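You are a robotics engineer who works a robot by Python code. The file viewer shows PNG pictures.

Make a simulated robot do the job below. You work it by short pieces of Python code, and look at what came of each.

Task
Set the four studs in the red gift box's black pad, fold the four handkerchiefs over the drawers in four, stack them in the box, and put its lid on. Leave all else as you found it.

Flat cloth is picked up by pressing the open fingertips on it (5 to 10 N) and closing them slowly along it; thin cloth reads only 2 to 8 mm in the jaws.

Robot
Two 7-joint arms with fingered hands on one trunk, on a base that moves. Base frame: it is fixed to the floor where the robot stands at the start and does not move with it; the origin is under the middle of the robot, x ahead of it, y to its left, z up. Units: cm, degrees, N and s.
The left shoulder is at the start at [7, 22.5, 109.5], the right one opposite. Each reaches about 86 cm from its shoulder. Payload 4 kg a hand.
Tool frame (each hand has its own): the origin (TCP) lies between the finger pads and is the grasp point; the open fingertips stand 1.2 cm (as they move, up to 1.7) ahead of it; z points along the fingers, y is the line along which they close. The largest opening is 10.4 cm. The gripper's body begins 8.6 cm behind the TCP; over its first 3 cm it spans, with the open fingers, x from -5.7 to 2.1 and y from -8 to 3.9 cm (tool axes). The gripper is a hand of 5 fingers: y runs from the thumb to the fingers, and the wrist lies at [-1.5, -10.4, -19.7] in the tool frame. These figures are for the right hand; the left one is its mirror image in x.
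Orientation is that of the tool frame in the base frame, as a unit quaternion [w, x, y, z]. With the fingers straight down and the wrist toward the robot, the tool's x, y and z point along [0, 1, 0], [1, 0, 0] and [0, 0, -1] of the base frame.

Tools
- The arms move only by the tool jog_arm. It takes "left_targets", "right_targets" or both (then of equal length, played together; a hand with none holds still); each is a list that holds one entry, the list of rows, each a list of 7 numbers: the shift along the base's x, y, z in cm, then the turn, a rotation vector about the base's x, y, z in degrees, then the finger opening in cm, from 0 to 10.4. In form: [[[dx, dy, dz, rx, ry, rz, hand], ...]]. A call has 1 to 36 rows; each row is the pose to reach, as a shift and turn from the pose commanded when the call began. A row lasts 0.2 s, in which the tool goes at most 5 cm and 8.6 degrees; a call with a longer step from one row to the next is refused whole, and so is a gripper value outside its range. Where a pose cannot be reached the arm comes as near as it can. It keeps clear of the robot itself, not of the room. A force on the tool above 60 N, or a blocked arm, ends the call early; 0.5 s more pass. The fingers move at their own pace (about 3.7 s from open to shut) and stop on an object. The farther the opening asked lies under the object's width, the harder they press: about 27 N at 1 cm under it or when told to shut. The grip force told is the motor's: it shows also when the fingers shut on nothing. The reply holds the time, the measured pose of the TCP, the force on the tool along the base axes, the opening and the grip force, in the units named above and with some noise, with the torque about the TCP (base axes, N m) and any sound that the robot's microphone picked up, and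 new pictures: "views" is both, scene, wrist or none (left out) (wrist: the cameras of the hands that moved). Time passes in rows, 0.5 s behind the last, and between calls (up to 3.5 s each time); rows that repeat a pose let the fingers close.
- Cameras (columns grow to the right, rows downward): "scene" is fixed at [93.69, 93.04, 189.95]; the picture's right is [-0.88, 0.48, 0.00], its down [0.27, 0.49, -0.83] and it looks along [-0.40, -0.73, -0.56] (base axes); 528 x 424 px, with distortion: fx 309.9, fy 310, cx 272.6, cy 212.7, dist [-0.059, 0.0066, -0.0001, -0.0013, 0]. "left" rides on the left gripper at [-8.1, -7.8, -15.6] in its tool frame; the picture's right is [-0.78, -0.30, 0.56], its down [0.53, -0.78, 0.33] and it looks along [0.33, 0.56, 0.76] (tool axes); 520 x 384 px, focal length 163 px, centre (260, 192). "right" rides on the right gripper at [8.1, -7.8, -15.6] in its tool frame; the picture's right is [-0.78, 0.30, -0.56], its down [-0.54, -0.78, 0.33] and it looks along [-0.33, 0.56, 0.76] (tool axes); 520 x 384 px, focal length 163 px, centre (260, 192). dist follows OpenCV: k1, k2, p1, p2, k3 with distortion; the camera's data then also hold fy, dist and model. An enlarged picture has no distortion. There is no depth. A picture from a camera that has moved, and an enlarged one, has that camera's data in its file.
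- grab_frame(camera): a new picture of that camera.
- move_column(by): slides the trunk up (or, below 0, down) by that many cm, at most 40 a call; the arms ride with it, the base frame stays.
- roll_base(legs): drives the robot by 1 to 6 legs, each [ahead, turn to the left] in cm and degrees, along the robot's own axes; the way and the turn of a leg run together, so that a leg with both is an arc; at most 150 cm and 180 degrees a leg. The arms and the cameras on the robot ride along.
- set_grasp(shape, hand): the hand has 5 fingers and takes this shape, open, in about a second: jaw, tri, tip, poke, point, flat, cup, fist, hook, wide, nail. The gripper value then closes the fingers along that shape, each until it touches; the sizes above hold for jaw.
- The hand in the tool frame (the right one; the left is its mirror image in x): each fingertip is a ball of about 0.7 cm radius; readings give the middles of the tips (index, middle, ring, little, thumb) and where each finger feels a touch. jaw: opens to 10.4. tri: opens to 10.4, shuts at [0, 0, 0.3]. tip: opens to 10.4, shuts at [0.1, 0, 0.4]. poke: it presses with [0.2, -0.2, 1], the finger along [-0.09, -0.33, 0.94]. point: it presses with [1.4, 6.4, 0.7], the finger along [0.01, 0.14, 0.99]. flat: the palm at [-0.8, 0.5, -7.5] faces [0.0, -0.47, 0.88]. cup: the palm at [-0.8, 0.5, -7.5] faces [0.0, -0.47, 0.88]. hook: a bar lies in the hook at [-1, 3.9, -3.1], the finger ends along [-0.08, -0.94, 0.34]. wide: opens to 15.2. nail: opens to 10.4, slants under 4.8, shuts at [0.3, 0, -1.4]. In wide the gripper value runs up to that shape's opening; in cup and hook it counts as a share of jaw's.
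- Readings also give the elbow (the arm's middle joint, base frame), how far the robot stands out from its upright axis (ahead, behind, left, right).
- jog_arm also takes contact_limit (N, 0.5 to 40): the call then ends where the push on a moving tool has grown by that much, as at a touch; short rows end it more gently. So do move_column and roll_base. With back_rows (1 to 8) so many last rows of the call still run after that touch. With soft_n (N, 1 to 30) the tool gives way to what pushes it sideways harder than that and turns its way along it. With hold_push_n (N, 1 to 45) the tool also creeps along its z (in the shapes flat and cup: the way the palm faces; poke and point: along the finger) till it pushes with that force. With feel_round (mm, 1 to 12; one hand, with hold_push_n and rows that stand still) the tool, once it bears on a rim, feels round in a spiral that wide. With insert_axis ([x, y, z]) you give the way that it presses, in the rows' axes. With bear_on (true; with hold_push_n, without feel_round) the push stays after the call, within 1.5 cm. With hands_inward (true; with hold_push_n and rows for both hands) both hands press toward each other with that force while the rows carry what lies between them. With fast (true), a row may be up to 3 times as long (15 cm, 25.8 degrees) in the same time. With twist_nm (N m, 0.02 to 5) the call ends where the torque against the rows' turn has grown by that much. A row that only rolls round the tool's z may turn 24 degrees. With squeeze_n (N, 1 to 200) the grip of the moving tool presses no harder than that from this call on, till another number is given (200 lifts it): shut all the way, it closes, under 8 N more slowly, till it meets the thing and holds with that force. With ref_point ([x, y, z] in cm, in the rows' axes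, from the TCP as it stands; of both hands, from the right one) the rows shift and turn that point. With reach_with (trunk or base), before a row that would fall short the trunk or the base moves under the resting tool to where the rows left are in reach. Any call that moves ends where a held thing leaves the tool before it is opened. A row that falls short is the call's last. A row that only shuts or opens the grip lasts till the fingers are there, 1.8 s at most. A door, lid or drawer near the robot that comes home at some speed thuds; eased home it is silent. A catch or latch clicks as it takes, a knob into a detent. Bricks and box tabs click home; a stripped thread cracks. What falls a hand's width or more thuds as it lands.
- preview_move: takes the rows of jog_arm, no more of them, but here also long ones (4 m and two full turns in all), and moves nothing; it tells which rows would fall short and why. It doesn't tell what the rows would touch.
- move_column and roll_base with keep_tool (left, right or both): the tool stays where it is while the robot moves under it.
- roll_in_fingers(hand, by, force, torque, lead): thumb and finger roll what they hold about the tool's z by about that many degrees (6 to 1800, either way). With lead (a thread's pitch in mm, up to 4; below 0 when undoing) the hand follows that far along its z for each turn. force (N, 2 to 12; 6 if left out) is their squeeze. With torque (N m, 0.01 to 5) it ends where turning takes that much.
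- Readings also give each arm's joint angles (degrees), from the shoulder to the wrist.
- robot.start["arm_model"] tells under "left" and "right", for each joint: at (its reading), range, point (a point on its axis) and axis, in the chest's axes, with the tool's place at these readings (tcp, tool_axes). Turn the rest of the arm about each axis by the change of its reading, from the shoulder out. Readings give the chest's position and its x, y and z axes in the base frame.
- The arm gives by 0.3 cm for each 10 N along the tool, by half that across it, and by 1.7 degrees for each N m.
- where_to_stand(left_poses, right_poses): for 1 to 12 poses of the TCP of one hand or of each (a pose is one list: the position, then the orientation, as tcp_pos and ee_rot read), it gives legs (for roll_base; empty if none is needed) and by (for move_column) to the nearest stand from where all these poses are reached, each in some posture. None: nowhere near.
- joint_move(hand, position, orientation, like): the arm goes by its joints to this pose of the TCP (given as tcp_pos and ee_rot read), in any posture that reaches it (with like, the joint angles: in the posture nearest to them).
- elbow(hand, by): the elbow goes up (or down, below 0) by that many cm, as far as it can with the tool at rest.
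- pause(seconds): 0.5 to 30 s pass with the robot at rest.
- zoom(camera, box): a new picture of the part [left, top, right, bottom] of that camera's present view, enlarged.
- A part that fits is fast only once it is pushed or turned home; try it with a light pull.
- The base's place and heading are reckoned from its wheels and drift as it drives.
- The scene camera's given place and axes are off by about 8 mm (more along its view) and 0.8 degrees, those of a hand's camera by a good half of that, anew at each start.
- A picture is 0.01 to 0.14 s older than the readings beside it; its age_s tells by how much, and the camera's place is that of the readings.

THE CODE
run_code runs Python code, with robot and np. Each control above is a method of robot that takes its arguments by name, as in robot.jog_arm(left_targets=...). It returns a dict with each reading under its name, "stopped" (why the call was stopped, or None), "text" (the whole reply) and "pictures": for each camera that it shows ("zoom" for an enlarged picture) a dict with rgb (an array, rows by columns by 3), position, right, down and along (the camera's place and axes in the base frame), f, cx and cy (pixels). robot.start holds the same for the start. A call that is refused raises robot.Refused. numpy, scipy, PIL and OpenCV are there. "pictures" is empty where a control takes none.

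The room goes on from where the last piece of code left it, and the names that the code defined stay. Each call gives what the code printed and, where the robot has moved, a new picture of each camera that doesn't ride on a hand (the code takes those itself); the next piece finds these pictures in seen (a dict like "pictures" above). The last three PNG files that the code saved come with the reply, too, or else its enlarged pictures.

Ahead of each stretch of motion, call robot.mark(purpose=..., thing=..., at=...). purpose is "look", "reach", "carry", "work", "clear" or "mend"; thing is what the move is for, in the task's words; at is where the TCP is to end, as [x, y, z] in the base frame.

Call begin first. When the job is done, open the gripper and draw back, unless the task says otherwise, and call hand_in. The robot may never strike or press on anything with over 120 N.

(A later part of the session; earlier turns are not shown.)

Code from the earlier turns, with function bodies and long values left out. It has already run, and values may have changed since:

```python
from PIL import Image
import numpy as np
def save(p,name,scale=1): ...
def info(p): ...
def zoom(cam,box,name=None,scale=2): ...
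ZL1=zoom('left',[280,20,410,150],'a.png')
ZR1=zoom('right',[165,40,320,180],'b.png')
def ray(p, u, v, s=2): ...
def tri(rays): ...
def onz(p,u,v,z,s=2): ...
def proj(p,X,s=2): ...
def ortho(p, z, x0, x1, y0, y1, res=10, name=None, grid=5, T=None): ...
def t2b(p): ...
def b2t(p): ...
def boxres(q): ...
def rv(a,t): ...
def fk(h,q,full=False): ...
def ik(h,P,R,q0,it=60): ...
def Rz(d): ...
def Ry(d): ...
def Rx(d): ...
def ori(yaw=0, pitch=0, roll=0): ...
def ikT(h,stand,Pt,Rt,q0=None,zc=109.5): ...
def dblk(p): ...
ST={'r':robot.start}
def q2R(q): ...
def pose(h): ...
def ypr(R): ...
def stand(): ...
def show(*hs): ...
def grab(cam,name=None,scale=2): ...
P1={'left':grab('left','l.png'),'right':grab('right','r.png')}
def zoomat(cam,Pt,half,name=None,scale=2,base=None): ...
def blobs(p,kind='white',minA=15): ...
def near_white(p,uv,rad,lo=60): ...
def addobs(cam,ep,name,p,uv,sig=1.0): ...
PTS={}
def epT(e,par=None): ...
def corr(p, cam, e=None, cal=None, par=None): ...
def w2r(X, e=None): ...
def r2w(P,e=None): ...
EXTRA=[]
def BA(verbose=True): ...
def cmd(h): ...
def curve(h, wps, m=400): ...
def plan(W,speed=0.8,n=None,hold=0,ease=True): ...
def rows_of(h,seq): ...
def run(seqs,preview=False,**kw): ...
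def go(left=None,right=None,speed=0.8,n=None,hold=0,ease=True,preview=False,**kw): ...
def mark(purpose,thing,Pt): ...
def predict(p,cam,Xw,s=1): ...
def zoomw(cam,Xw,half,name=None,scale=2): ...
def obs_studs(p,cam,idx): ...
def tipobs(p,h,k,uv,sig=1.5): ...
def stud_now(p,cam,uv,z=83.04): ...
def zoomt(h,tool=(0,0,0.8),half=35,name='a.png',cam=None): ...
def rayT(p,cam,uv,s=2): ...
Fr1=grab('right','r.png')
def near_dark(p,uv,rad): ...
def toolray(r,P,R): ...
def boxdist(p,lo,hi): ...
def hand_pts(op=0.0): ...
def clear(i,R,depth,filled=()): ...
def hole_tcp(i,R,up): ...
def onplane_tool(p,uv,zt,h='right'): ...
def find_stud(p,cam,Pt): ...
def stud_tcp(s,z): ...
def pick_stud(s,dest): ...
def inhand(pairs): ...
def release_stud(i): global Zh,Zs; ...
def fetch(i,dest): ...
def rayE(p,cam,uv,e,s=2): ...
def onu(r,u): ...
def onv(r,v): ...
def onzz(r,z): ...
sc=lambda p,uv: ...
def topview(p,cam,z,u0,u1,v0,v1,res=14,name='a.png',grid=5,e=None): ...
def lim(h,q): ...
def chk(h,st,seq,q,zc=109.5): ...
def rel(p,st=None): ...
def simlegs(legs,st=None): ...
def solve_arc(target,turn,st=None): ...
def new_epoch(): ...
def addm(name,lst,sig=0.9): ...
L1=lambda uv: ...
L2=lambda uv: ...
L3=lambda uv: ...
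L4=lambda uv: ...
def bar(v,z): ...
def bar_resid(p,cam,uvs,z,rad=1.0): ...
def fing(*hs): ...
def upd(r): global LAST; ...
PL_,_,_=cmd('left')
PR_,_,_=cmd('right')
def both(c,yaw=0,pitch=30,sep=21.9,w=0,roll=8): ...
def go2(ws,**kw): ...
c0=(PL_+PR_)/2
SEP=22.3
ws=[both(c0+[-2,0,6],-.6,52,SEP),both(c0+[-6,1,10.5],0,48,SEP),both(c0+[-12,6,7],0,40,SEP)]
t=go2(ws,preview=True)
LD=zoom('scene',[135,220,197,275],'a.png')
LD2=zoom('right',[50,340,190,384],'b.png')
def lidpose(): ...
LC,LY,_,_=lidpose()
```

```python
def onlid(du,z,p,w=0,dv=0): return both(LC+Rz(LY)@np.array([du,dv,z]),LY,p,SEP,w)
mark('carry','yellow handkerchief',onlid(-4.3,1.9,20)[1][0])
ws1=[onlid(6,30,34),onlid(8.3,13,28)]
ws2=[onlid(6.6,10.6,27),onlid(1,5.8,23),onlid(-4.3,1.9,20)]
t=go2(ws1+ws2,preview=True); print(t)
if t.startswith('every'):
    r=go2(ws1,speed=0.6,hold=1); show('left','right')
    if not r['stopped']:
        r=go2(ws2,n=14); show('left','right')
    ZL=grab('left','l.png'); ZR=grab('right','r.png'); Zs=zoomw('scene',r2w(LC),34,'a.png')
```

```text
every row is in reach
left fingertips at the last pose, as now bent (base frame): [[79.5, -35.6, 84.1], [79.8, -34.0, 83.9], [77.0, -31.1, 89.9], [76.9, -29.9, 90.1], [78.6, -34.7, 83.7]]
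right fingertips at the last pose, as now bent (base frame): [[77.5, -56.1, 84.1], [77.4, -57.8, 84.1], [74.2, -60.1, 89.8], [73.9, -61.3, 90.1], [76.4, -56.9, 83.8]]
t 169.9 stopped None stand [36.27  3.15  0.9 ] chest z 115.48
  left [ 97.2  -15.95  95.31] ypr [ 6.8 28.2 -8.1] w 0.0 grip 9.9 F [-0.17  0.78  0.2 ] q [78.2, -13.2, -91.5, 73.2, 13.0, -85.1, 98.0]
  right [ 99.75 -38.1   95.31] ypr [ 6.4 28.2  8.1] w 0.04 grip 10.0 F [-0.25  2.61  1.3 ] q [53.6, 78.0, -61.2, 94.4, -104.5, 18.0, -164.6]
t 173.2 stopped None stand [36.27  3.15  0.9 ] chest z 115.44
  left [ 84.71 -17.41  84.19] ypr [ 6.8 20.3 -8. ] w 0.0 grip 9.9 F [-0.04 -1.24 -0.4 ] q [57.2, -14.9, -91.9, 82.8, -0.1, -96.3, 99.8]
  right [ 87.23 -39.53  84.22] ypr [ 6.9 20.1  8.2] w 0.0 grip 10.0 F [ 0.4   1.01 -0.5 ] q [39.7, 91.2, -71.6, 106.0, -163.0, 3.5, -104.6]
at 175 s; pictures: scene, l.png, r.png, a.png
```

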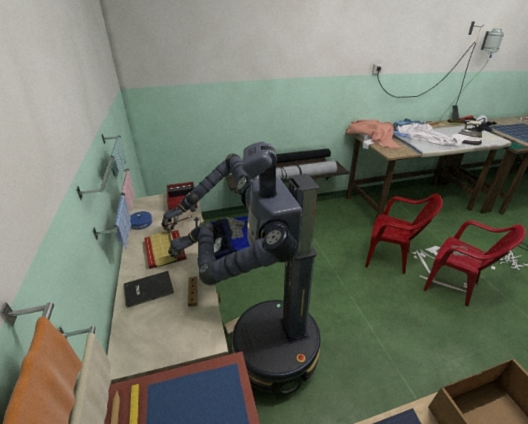

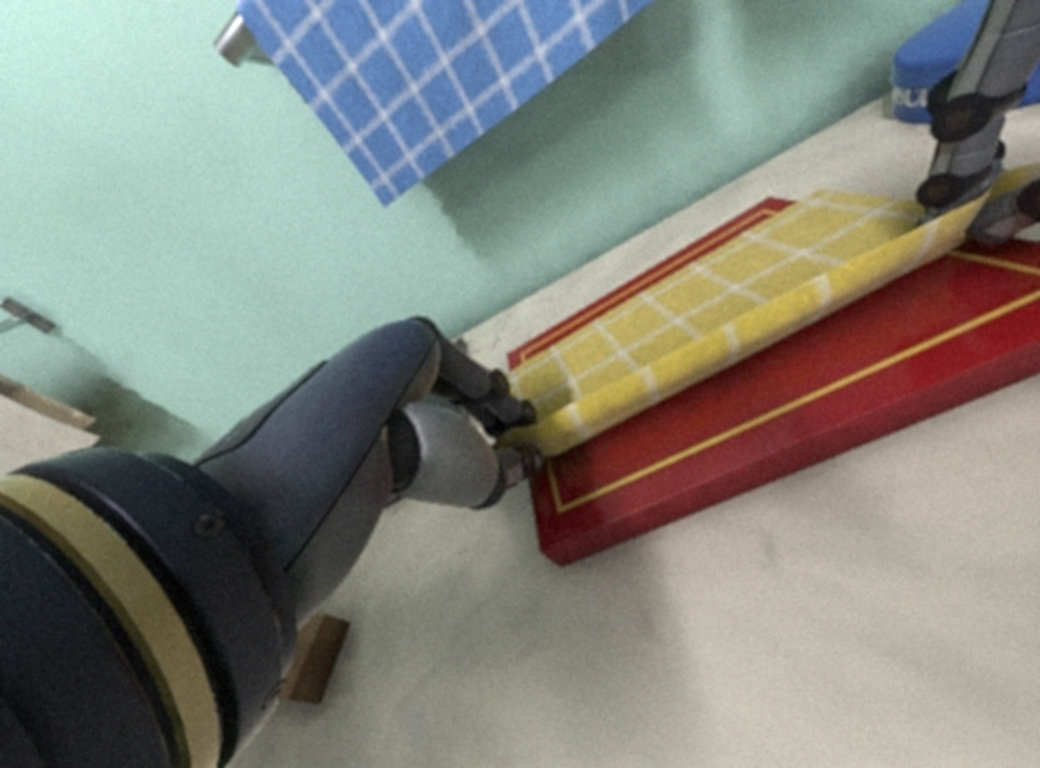

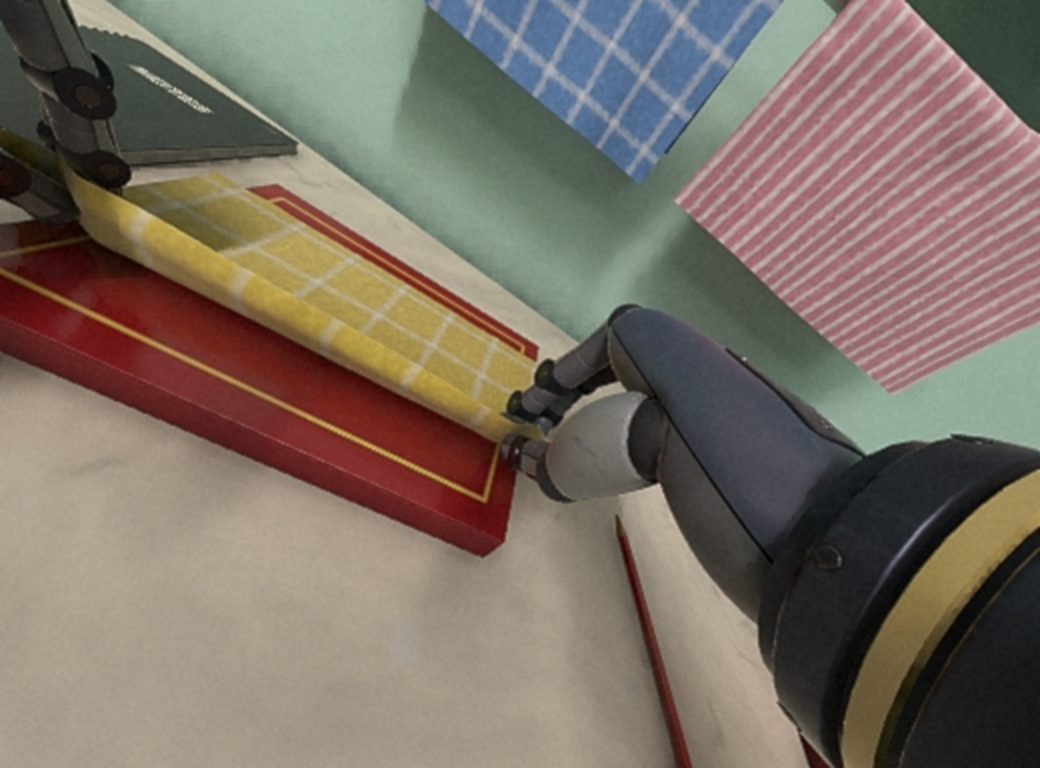

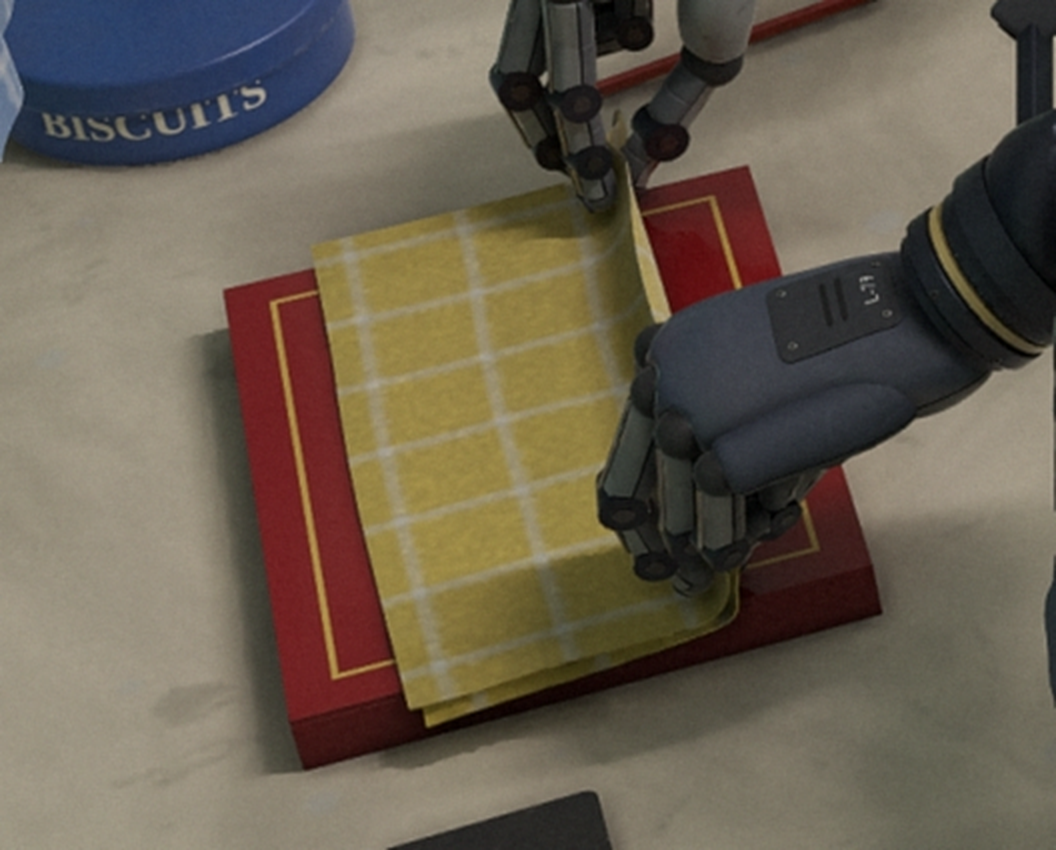

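```python
mark('clear','yellow handkerchief',onlid(-7.5,7,18)[1][0])
ws=[onlid(-4.3,1.9,20,3.2)]
r=go2(ws,n=1,hold=1); show('left','right')
ws=[onlid(-6,3.2,19,3.6),onlid(-7.5,7,16,4.2)]
print(go2(ws,preview=True))
r=go2(ws,n=6); show('left','right')
Zs=zoomw('scene',r2w(LC),34,'a.png'); ZL=grab('left','l.png'); ZR=grab('right','r.png')
```

```text
t 176.3 stopped None stand [36.27  3.15  0.9 ] chest z 115.45
  left [ 84.72 -17.38  84.27] ypr [ 6.8 20.3 -8. ] w 3.29 grip 0.0 F [ 0.83 -0.54  1.1 ] q [57.3, -14.9, -91.8, 82.8, 0.0, -96.3, 99.8]
  right [ 87.21 -39.52  84.29] ypr [ 6.8 20.2  8.2] w 3.37 grip 0.0 F [0.28 1.08 2.7 ] q [39.6, 91.3, -71.5, 106.1, -162.8, 3.5, -104.9]
every row is in reach
left fingertips at the last pose, as now bent (base frame): [[78.1, -35.6, 89.7], [78.4, -33.8, 89.5], [74.2, -31.0, 94.1], [74.1, -29.8, 94.5], [73.7, -34.3, 88.4]]
right fingertips at the last pose, as now bent (base frame): [[76.2, -55.9, 89.7], [76.1, -57.7, 89.5], [71.4, -59.7, 94.2], [71.1, -60.8, 94.6], [71.6, -56.4, 88.4]]
t 178.0 stopped None stand [36.27  3.15  0.9 ] chest z 115.58
  left [ 81.44 -17.78  89.31] ypr [ 6.8 16.2 -8.1] w 4.11 grip 0.0 F [ 0.68  0.66 -0.9 ] q [58.6, -16.6, -86.1, 90.0, 4.0, -105.1, 95.8]
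  right [ 84.03 -39.95  89.35] ypr [ 6.7 16.2  8.1] w 4.18 grip 0.0 F [0.57 1.15 0.3 ] q [14.5, 104.2, -46.6, 113.8, -132.2, 2.9, -126.2]
at 178 s; pictures: scene, a.png, l.png, r.png
```

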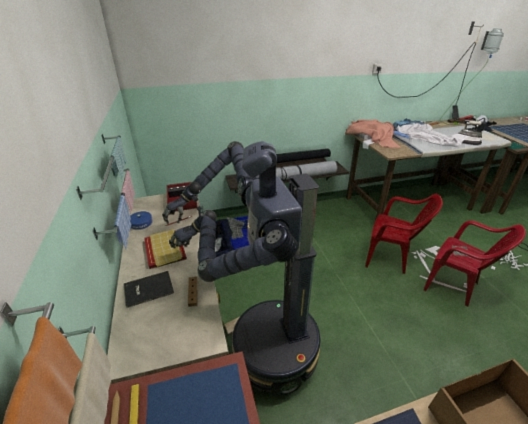

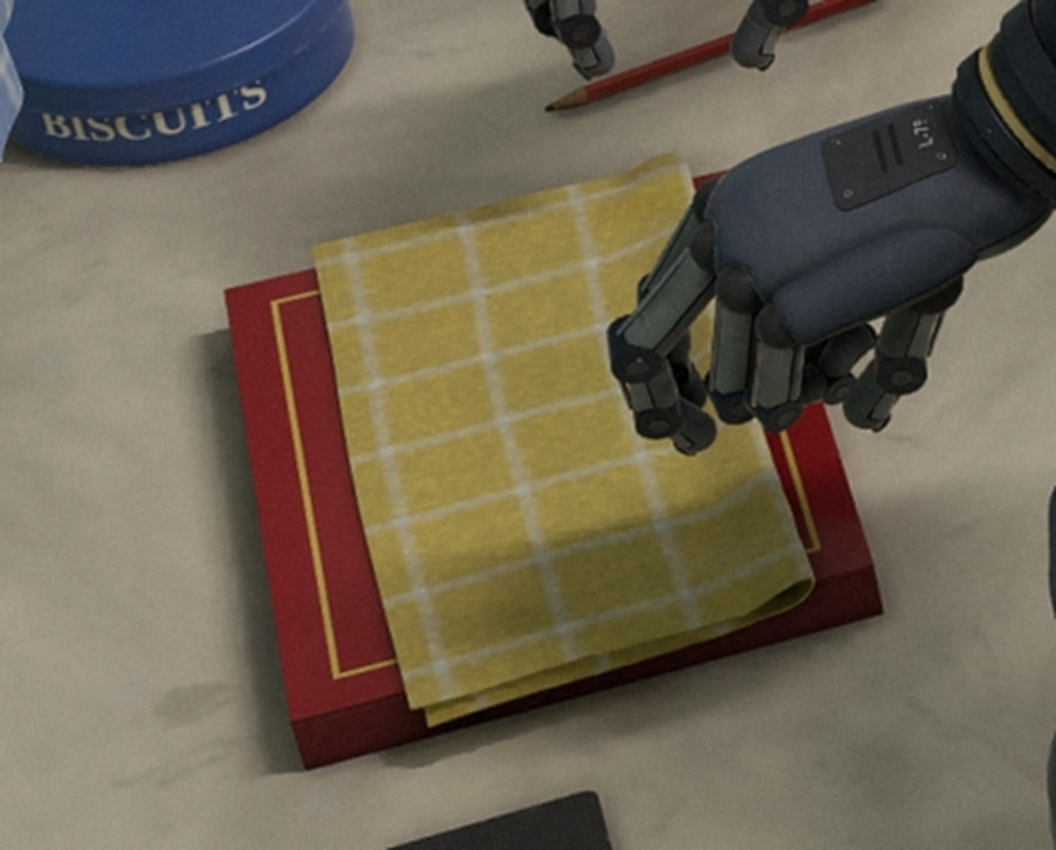

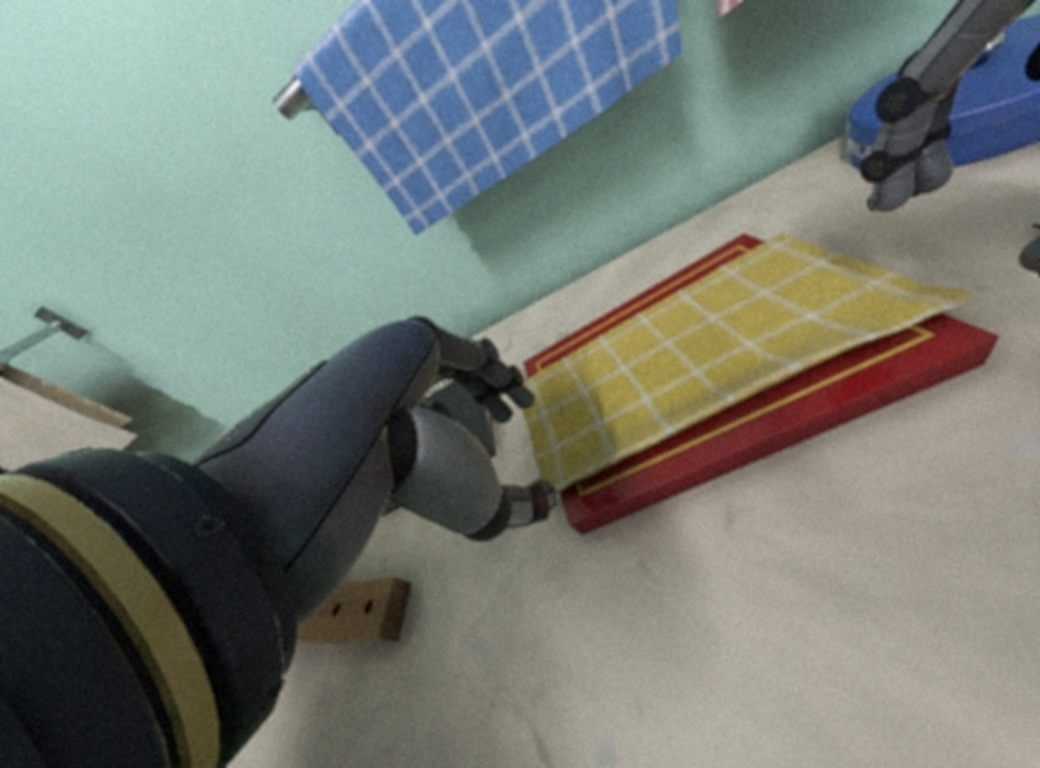

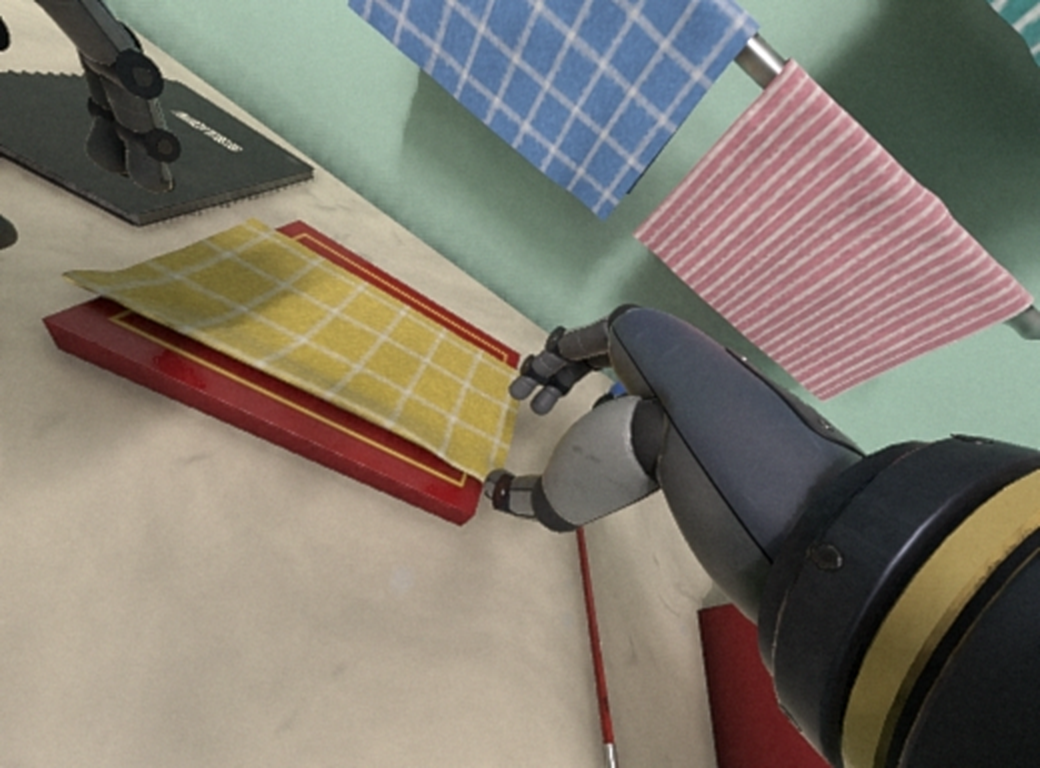

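```python
ZR2_=zoom('right',[15,95,275,270]); 
a=topview(Zs,'scene',82.65,76,104,-46,-10,20,None,2); b=topview(ZR2_,'right',82.65,76,104,-46,-10,20,None,2)
Image.fromarray(np.vstack([a,b])).save('a.png')
```

```text
at 178 s; pictures: a.png
```

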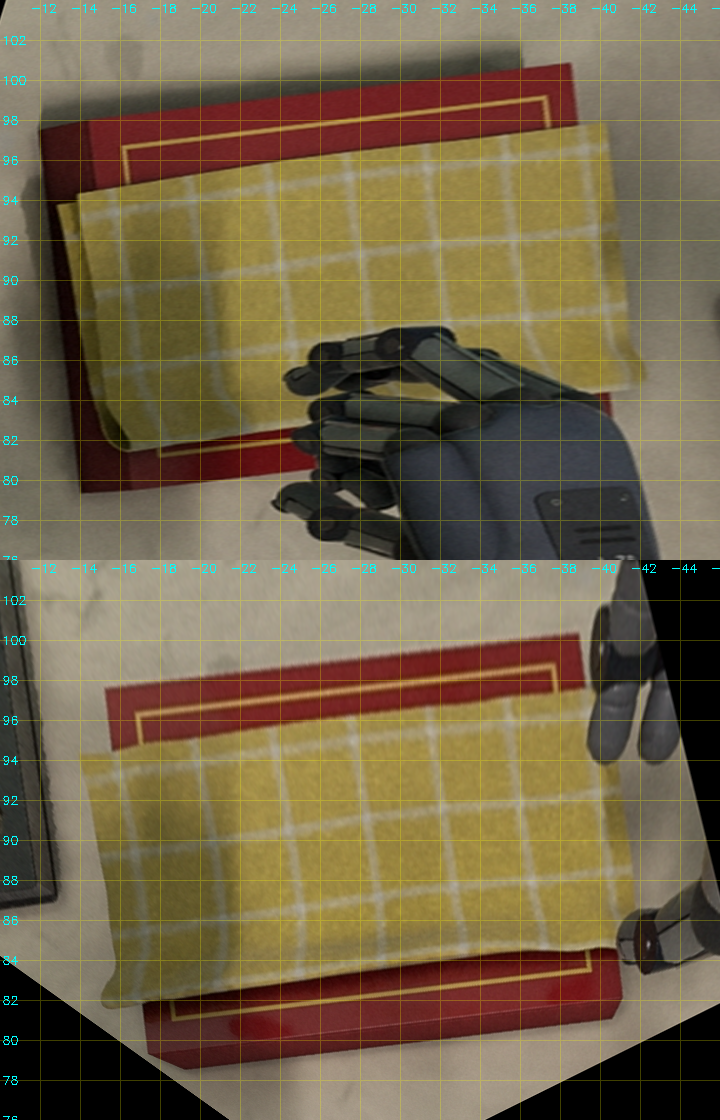

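```python
PC=np.array([89.8,-28.3,82.23]); RP=ori(-83,1.5,0)
mark('reach','yellow handkerchief',PC+[0,0,1.5])
WL=[([81,-6,97],ori(3,25,-8),4.2),([83,3,103],ori(0,35,-8),4.2)]
WR=[([87,-35,91],ori(-38,9,4),4.5),(PC+[0,0,3.2],RP,4.5)]
t=go(left=WL,right=WR,preview=True); print(t)
if t.startswith('every'):
    r=go(left=WL,right=WR,speed=0.8); show('left','right')
    ZR=zoomt('right',(0,0,2),110,'r.png'); Zs=zoomw('scene',r2w(LC),34,'a.png')
```

```text
every row is in reach
left fingertips at the last pose, as now bent (base frame): [[84.0, -15.9, 104.5], [84.5, -14.2, 104.3], [79.0, -10.5, 106.9], [78.9, -9.3, 107.3], [79.6, -14.0, 101.2]]
right fingertips at the last pose, as now bent (base frame): [[82.5, -49.3, 85.2], [80.7, -49.1, 85.2], [79.4, -45.4, 91.1], [78.3, -45.1, 91.7], [82.1, -43.5, 85.2]]
t 181.7 stopped None stand [36.27  3.15  0.9 ] chest z 115.53
  left [ 82.97   3.   103.13] ypr [ 0.  34.9 -8.1] w 4.11 grip 0.0 F [-0.59 -1.05  0.7 ] q [76.2, 20.7, -84.8, 136.4, 6.7, -108.7, 92.7]
  right [ 89.77 -28.3   85.56] ypr [-82.9   1.9   0.1] w 4.4 grip 0.0 F [-1.26  0.14  0.9 ] q [67.2, 46.0, -77.9, 99.8, -134.9, 115.3, -49.8]
at 182 s; pictures: scene, r.png, a.png
```

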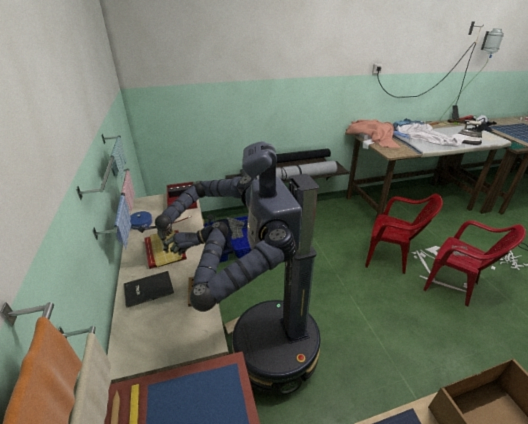

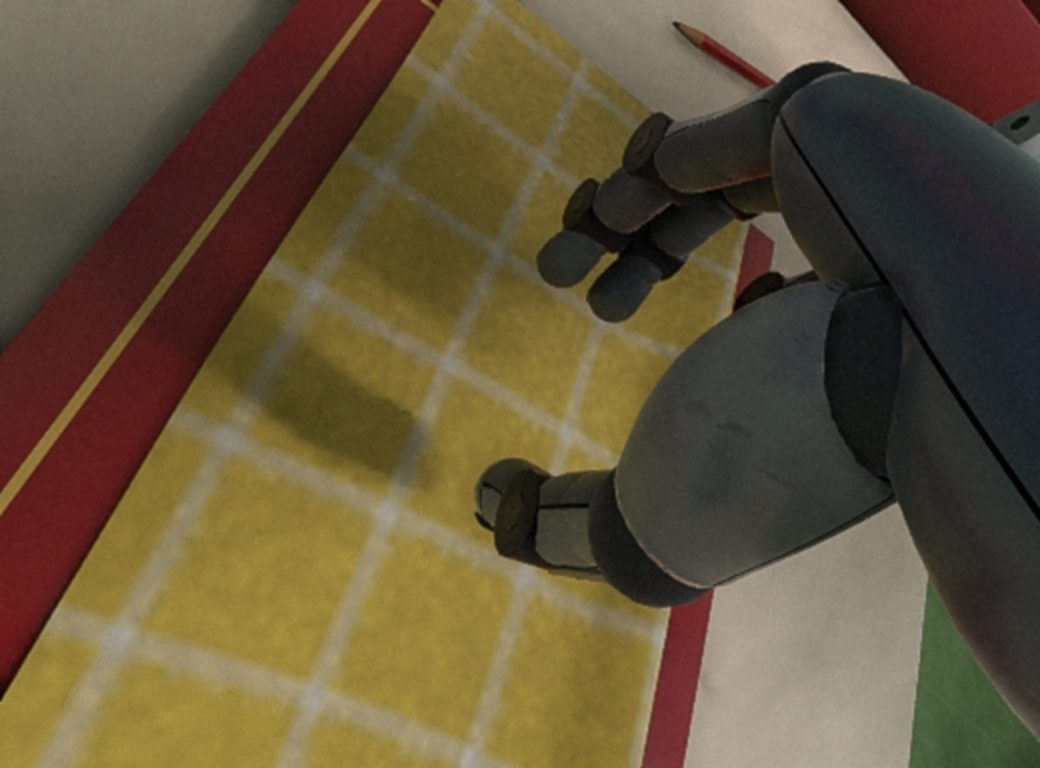

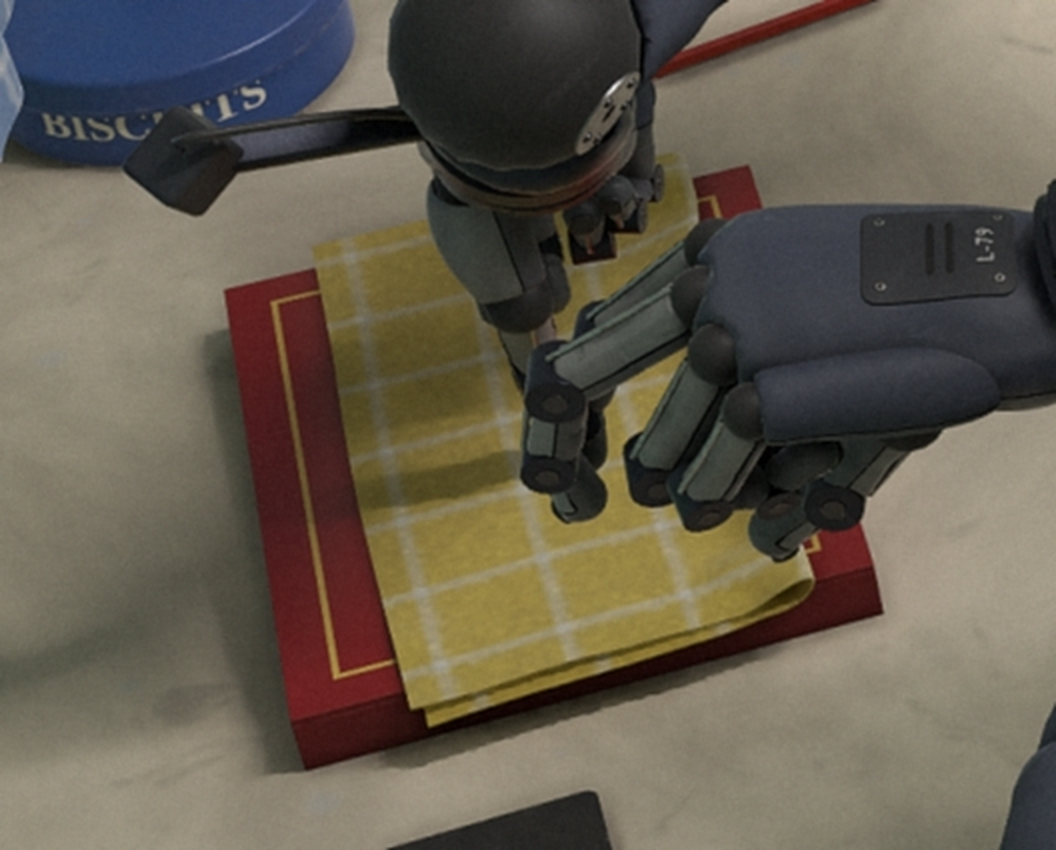

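```python
pts=[onzz(rayT(ZR,'right',q),82.6) for q in [(270,266),(312,290),(447,367),(568,437),(177,413),(668,630)]]; print(np.array(pts))
d=pts[1]-pts[3]; print(np.degrees(np.arctan2(d[1],d[0])))
PC=pts[0]-d/np.linalg.norm(d)*6.4; print(PC)
RP=ori(-83,1.5,0); Pp=PC-RP@np.array([0,-0.08,0]); Pp[2]=84.0
print(go(right=[(Pp,RP,4.5),(Pp+[-2,0,14],RP,4.5),([77.8,-78,94],ori(-90),4.5)],preview=True))
mark('work','yellow handkerchief',Pp)
r=go(right=[(Pp,RP,4.5)],n=4); show('right')
r=go(right=[(None,None,4.5)],n=1,hold=5,hold_push_n=7); show('right'); fing('right')
r=go(right=[(None,None,0)],n=14,hold=2,ease=False,hold_push_n=7,squeeze_n=15); show('right'); fing('right')
ZR=zoomt('right',(0,0,1),110,'r.png'); ZL=zoomw('left',r2w(PC),55,'l.png')
```

```text
[[ 96.39 -27.32  82.6 ]
 [ 95.28 -27.47  82.6 ]
 [ 91.4  -28.03  82.6 ]
 [ 87.4  -28.58  82.6 ]
 [ 95.87 -23.46  82.6 ]
 [ 82.24 -25.81  82.6 ]]
7.953831004587375
[ 90.05 -28.2   82.6 ]
every row is in reach
right fingertips at the last pose, as now bent (base frame): [[60.0, -95.5, 93.7], [58.2, -95.2, 93.7], [57.4, -91.3, 99.7], [56.3, -91.0, 100.3], [60.3, -89.6, 93.8]]
t 182.9 stopped None stand [36.27  3.15  0.9 ] chest z 115.54
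  right [ 90.02 -28.22  84.13] ypr [-82.9   1.8  -0. ] w 4.4 grip 0.1 F [-1.02 -0.01  0.8 ] q [71.4, 45.8, -85.8, 98.3, -131.6, 110.8, -46.7]
t 184.2 stopped None stand [36.27  3.15  0.9 ] chest z 115.54
  right [ 90.07 -28.2   83.63] ypr [-82.9   1.6   0.2] w 4.44 grip 0.1 F [-0.3   0.45  7.  ] q [70.9, 45.7, -85.9, 97.8, -131.9, 109.9, -46.6]
  right [[0.94, 2.86, 0.37], [-0.93, 2.95, 0.4], [-2.43, -0.7, -5.57], [-3.63, -0.9, -6.18], [-0.04, -3.02, 0.37]] None
t 189.2 stopped None stand [36.27  3.16  0.9 ] chest z 115.54
  right [ 90.06 -28.29  83.46] ypr [-83.1   1.8   0.5] w 0.74 grip 15.0 F [-2.21 -0.68  8.1 ] q [70.7, 45.7, -86.1, 97.7, -132.3, 109.7, -46.3]
  right [[0.89, 0.91, 0.26], [-0.87, 0.94, 0.2], [-2.54, -0.45, -6.43], [-3.75, -0.41, -7.12], [0.11, -0.5, 0.18]] None
at 189 s; pictures: scene, r.png, l.png
```

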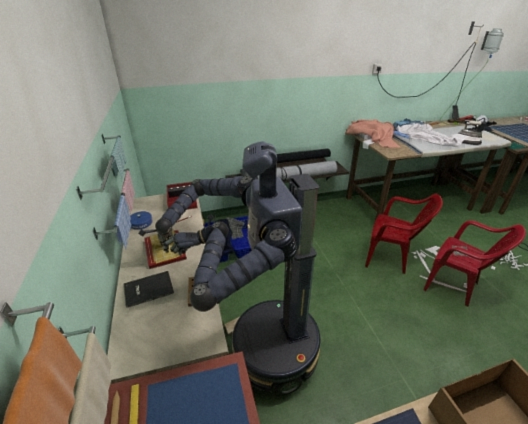

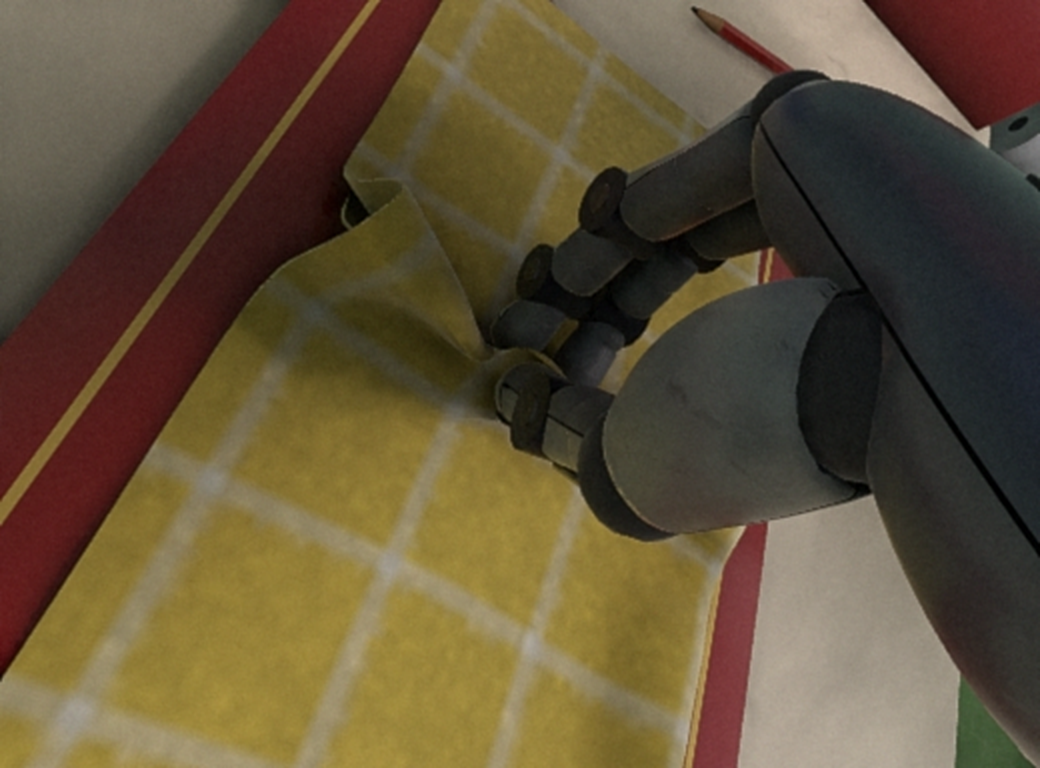

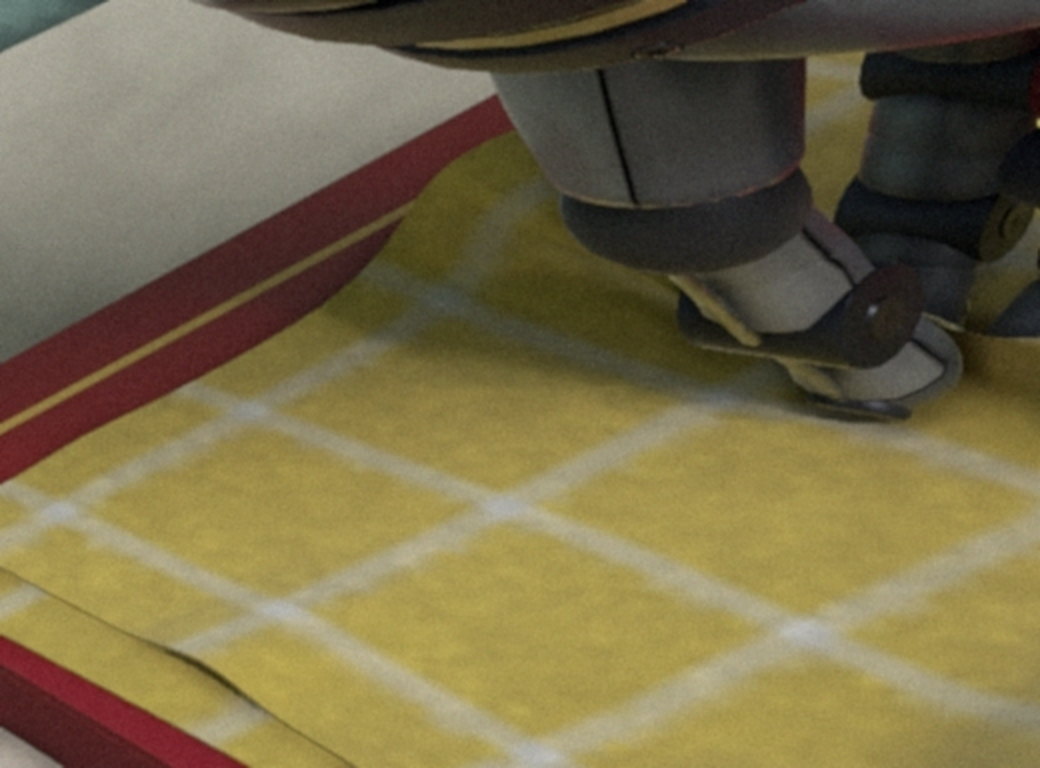

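```python
zoomt('right',(4,0.5,0),45,'r.png'); ZL=zoomw('left',r2w(PC+[0,3,0]),100,'l.png'); Zs=zoomw('scene',r2w(LC),28,'a.png')
```

```text
at 189 s; pictures: r.png, l.png, a.png
```

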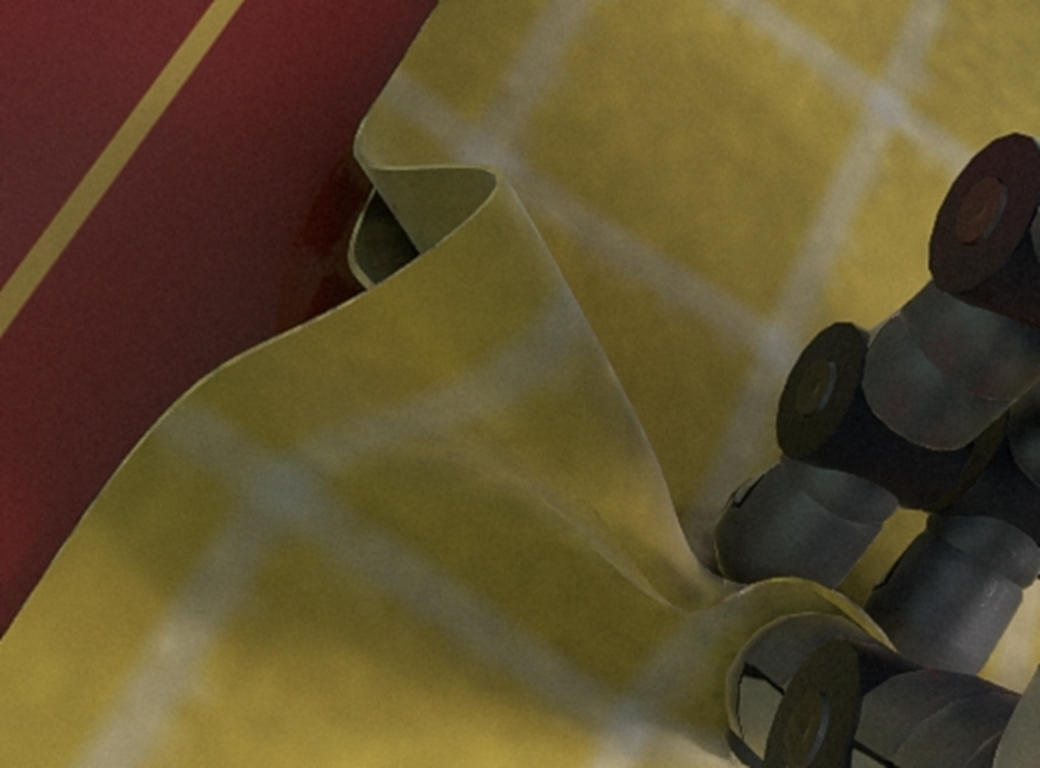

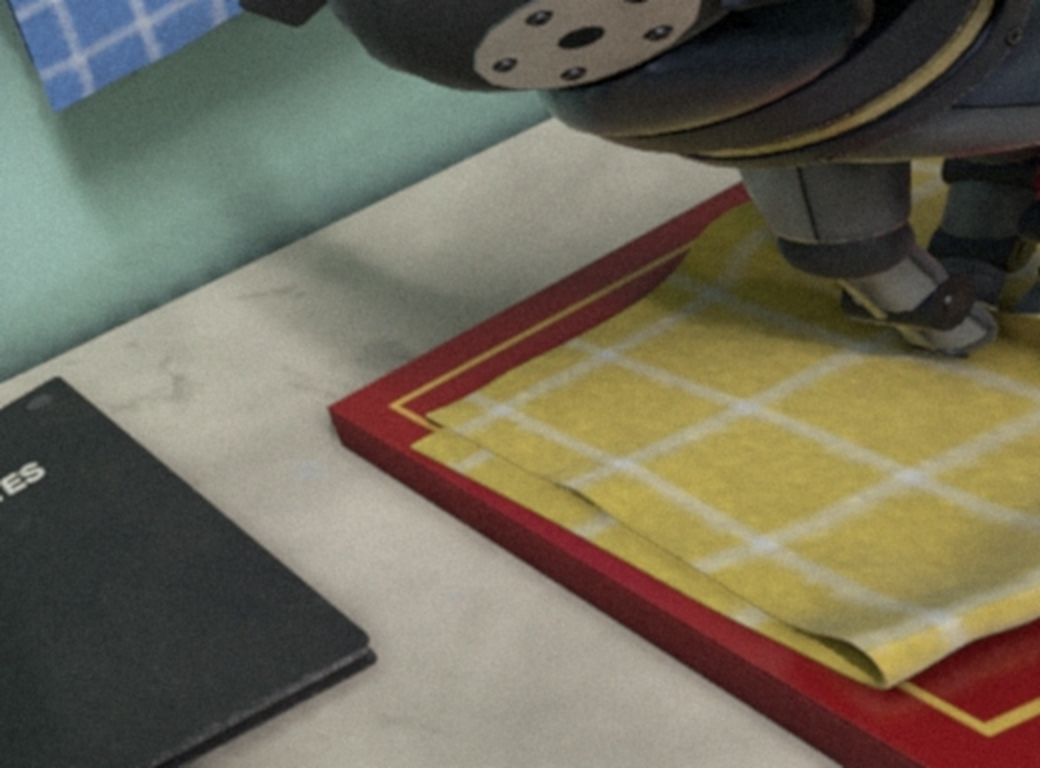

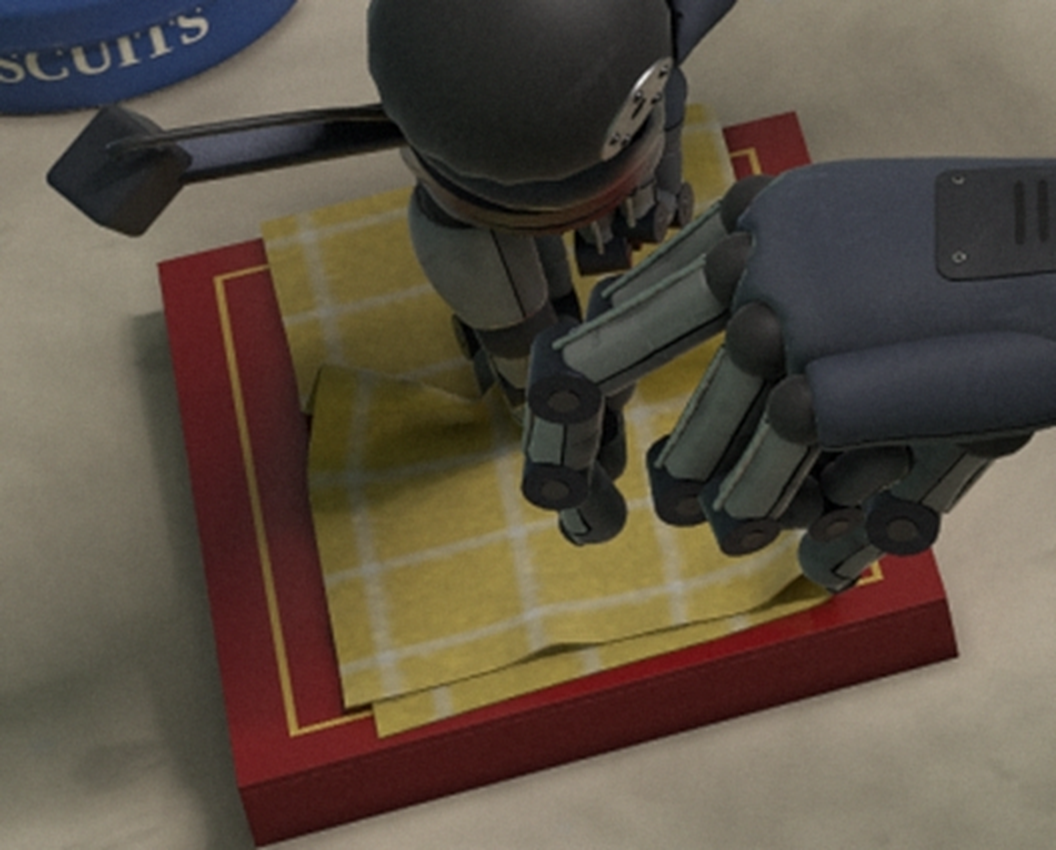

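```python
P,R,_=cmd('right')
r=go(right=[(P+[0,0,6.5],RP,0)],n=10); show('right'); fing('right')
ZR=zoomt('right',(0,0,3),110,'r.png'); ZL=zoomw('left',r2w(PC+[0,1,2]),80,'l.png'); Zs=zoomw('scene',r2w(LC+[0,0,3]),28,'a.png')
```

```text
t 191.6 stopped None stand [36.27  3.15  0.9 ] chest z 115.48
  right [ 90.04 -28.29  89.57] ypr [-83.1   1.4  -0.4] w 0.55 grip 15.2 F [-0.36  0.23 -0.5 ] q [91.0, 46.6, -102.7, 100.7, -117.0, 107.2, -43.2]
  right [[0.9, 0.93, 0.41], [-0.8, 0.83, 0.29], [-2.54, -0.45, -6.43], [-3.75, -0.41, -7.12], [0.11, -0.5, 0.18]] None
at 193 s; pictures: scene, r.png, l.png, a.png
```

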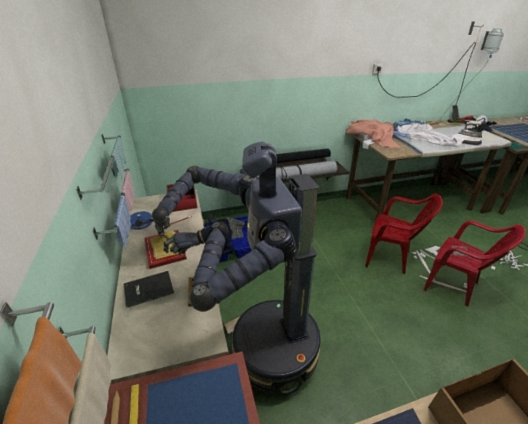

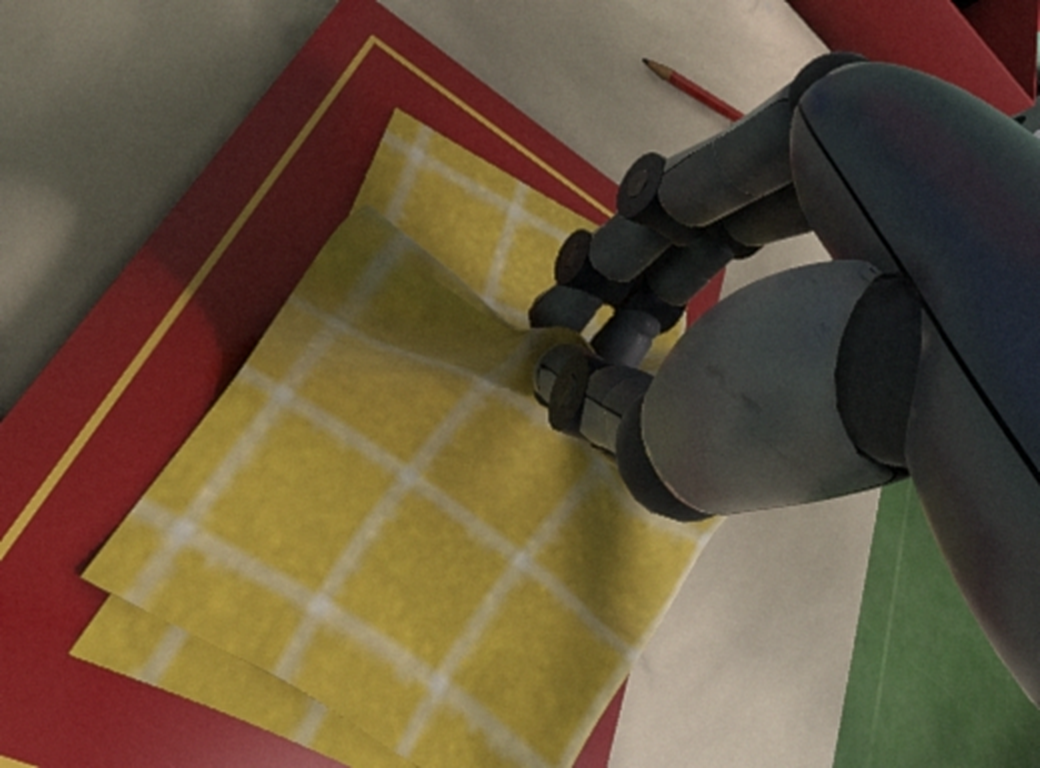

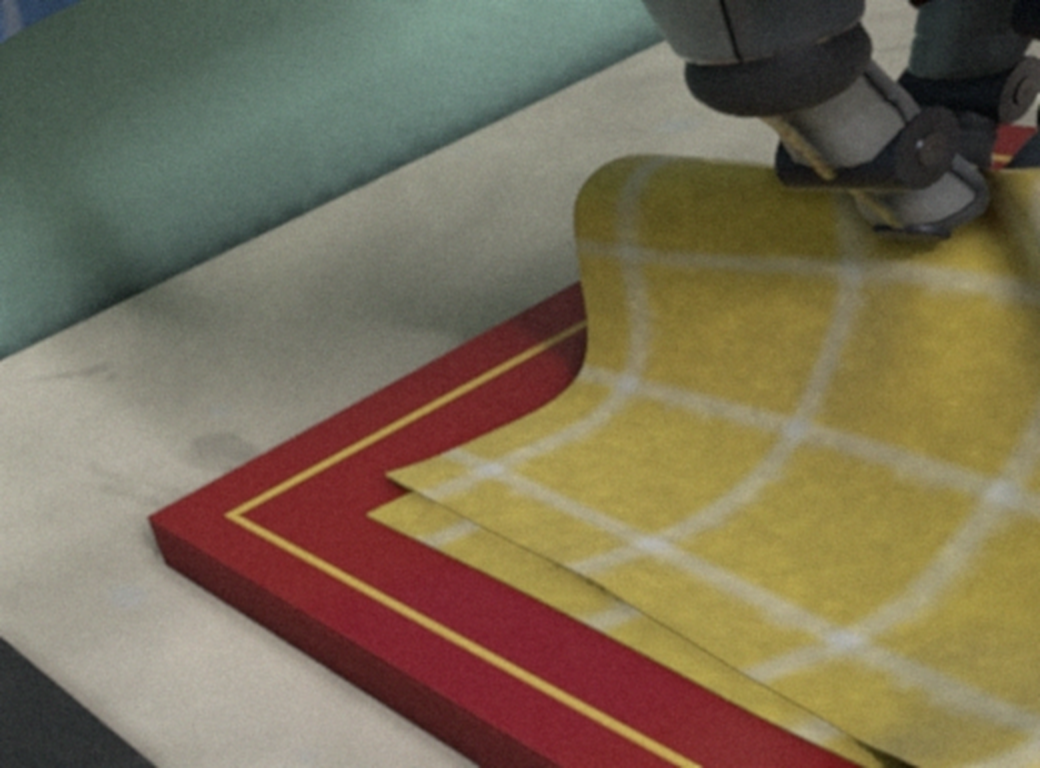

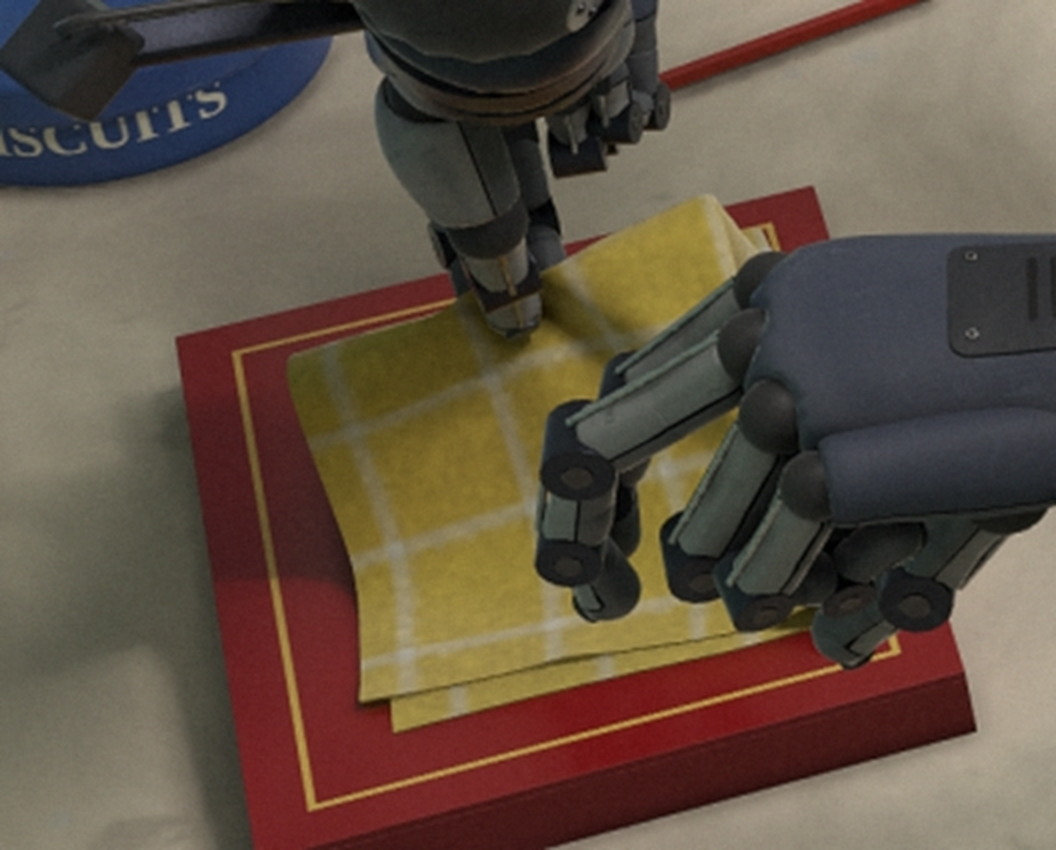

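```python
P,R,_=cmd('right')
mark('carry','yellow handkerchief',[77.8,-77,83])
r=go(right=[(P+[-0.3,0,7],RP,0),(P+[-2,-3,10],RP,0)],n=10); show('right'); fing('right')
Pn=pose('right')[0]
ZR=zoomt('right',(0,0,5),110,'r.png'); ZL=zoomw('left',r2w(Pn+[0,0,-6]),80,'l.png'); Zs=zoomw('scene',r2w(Pn+[0,0,-7]),28,'a.png')
```

```text
t 195.3 stopped None stand [36.27  3.15  0.9 ] chest z 115.56
  right [ 88.01 -31.28  99.53] ypr [-83.1   1.4  -0.4] w 0.52 grip 15.2 F [-0.41  2.37  0.  ] q [113.8, 51.4, -114.7, 106.4, -104.8, 107.8, -47.5]
  right [[0.9, 0.93, 0.41], [-0.8, 0.83, 0.29], [-2.54, -0.45, -6.43], [-3.75, -0.41, -7.12], [0.17, -0.45, 0.14]] None
at 197 s; pictures: scene, r.png, l.png, a.png
```

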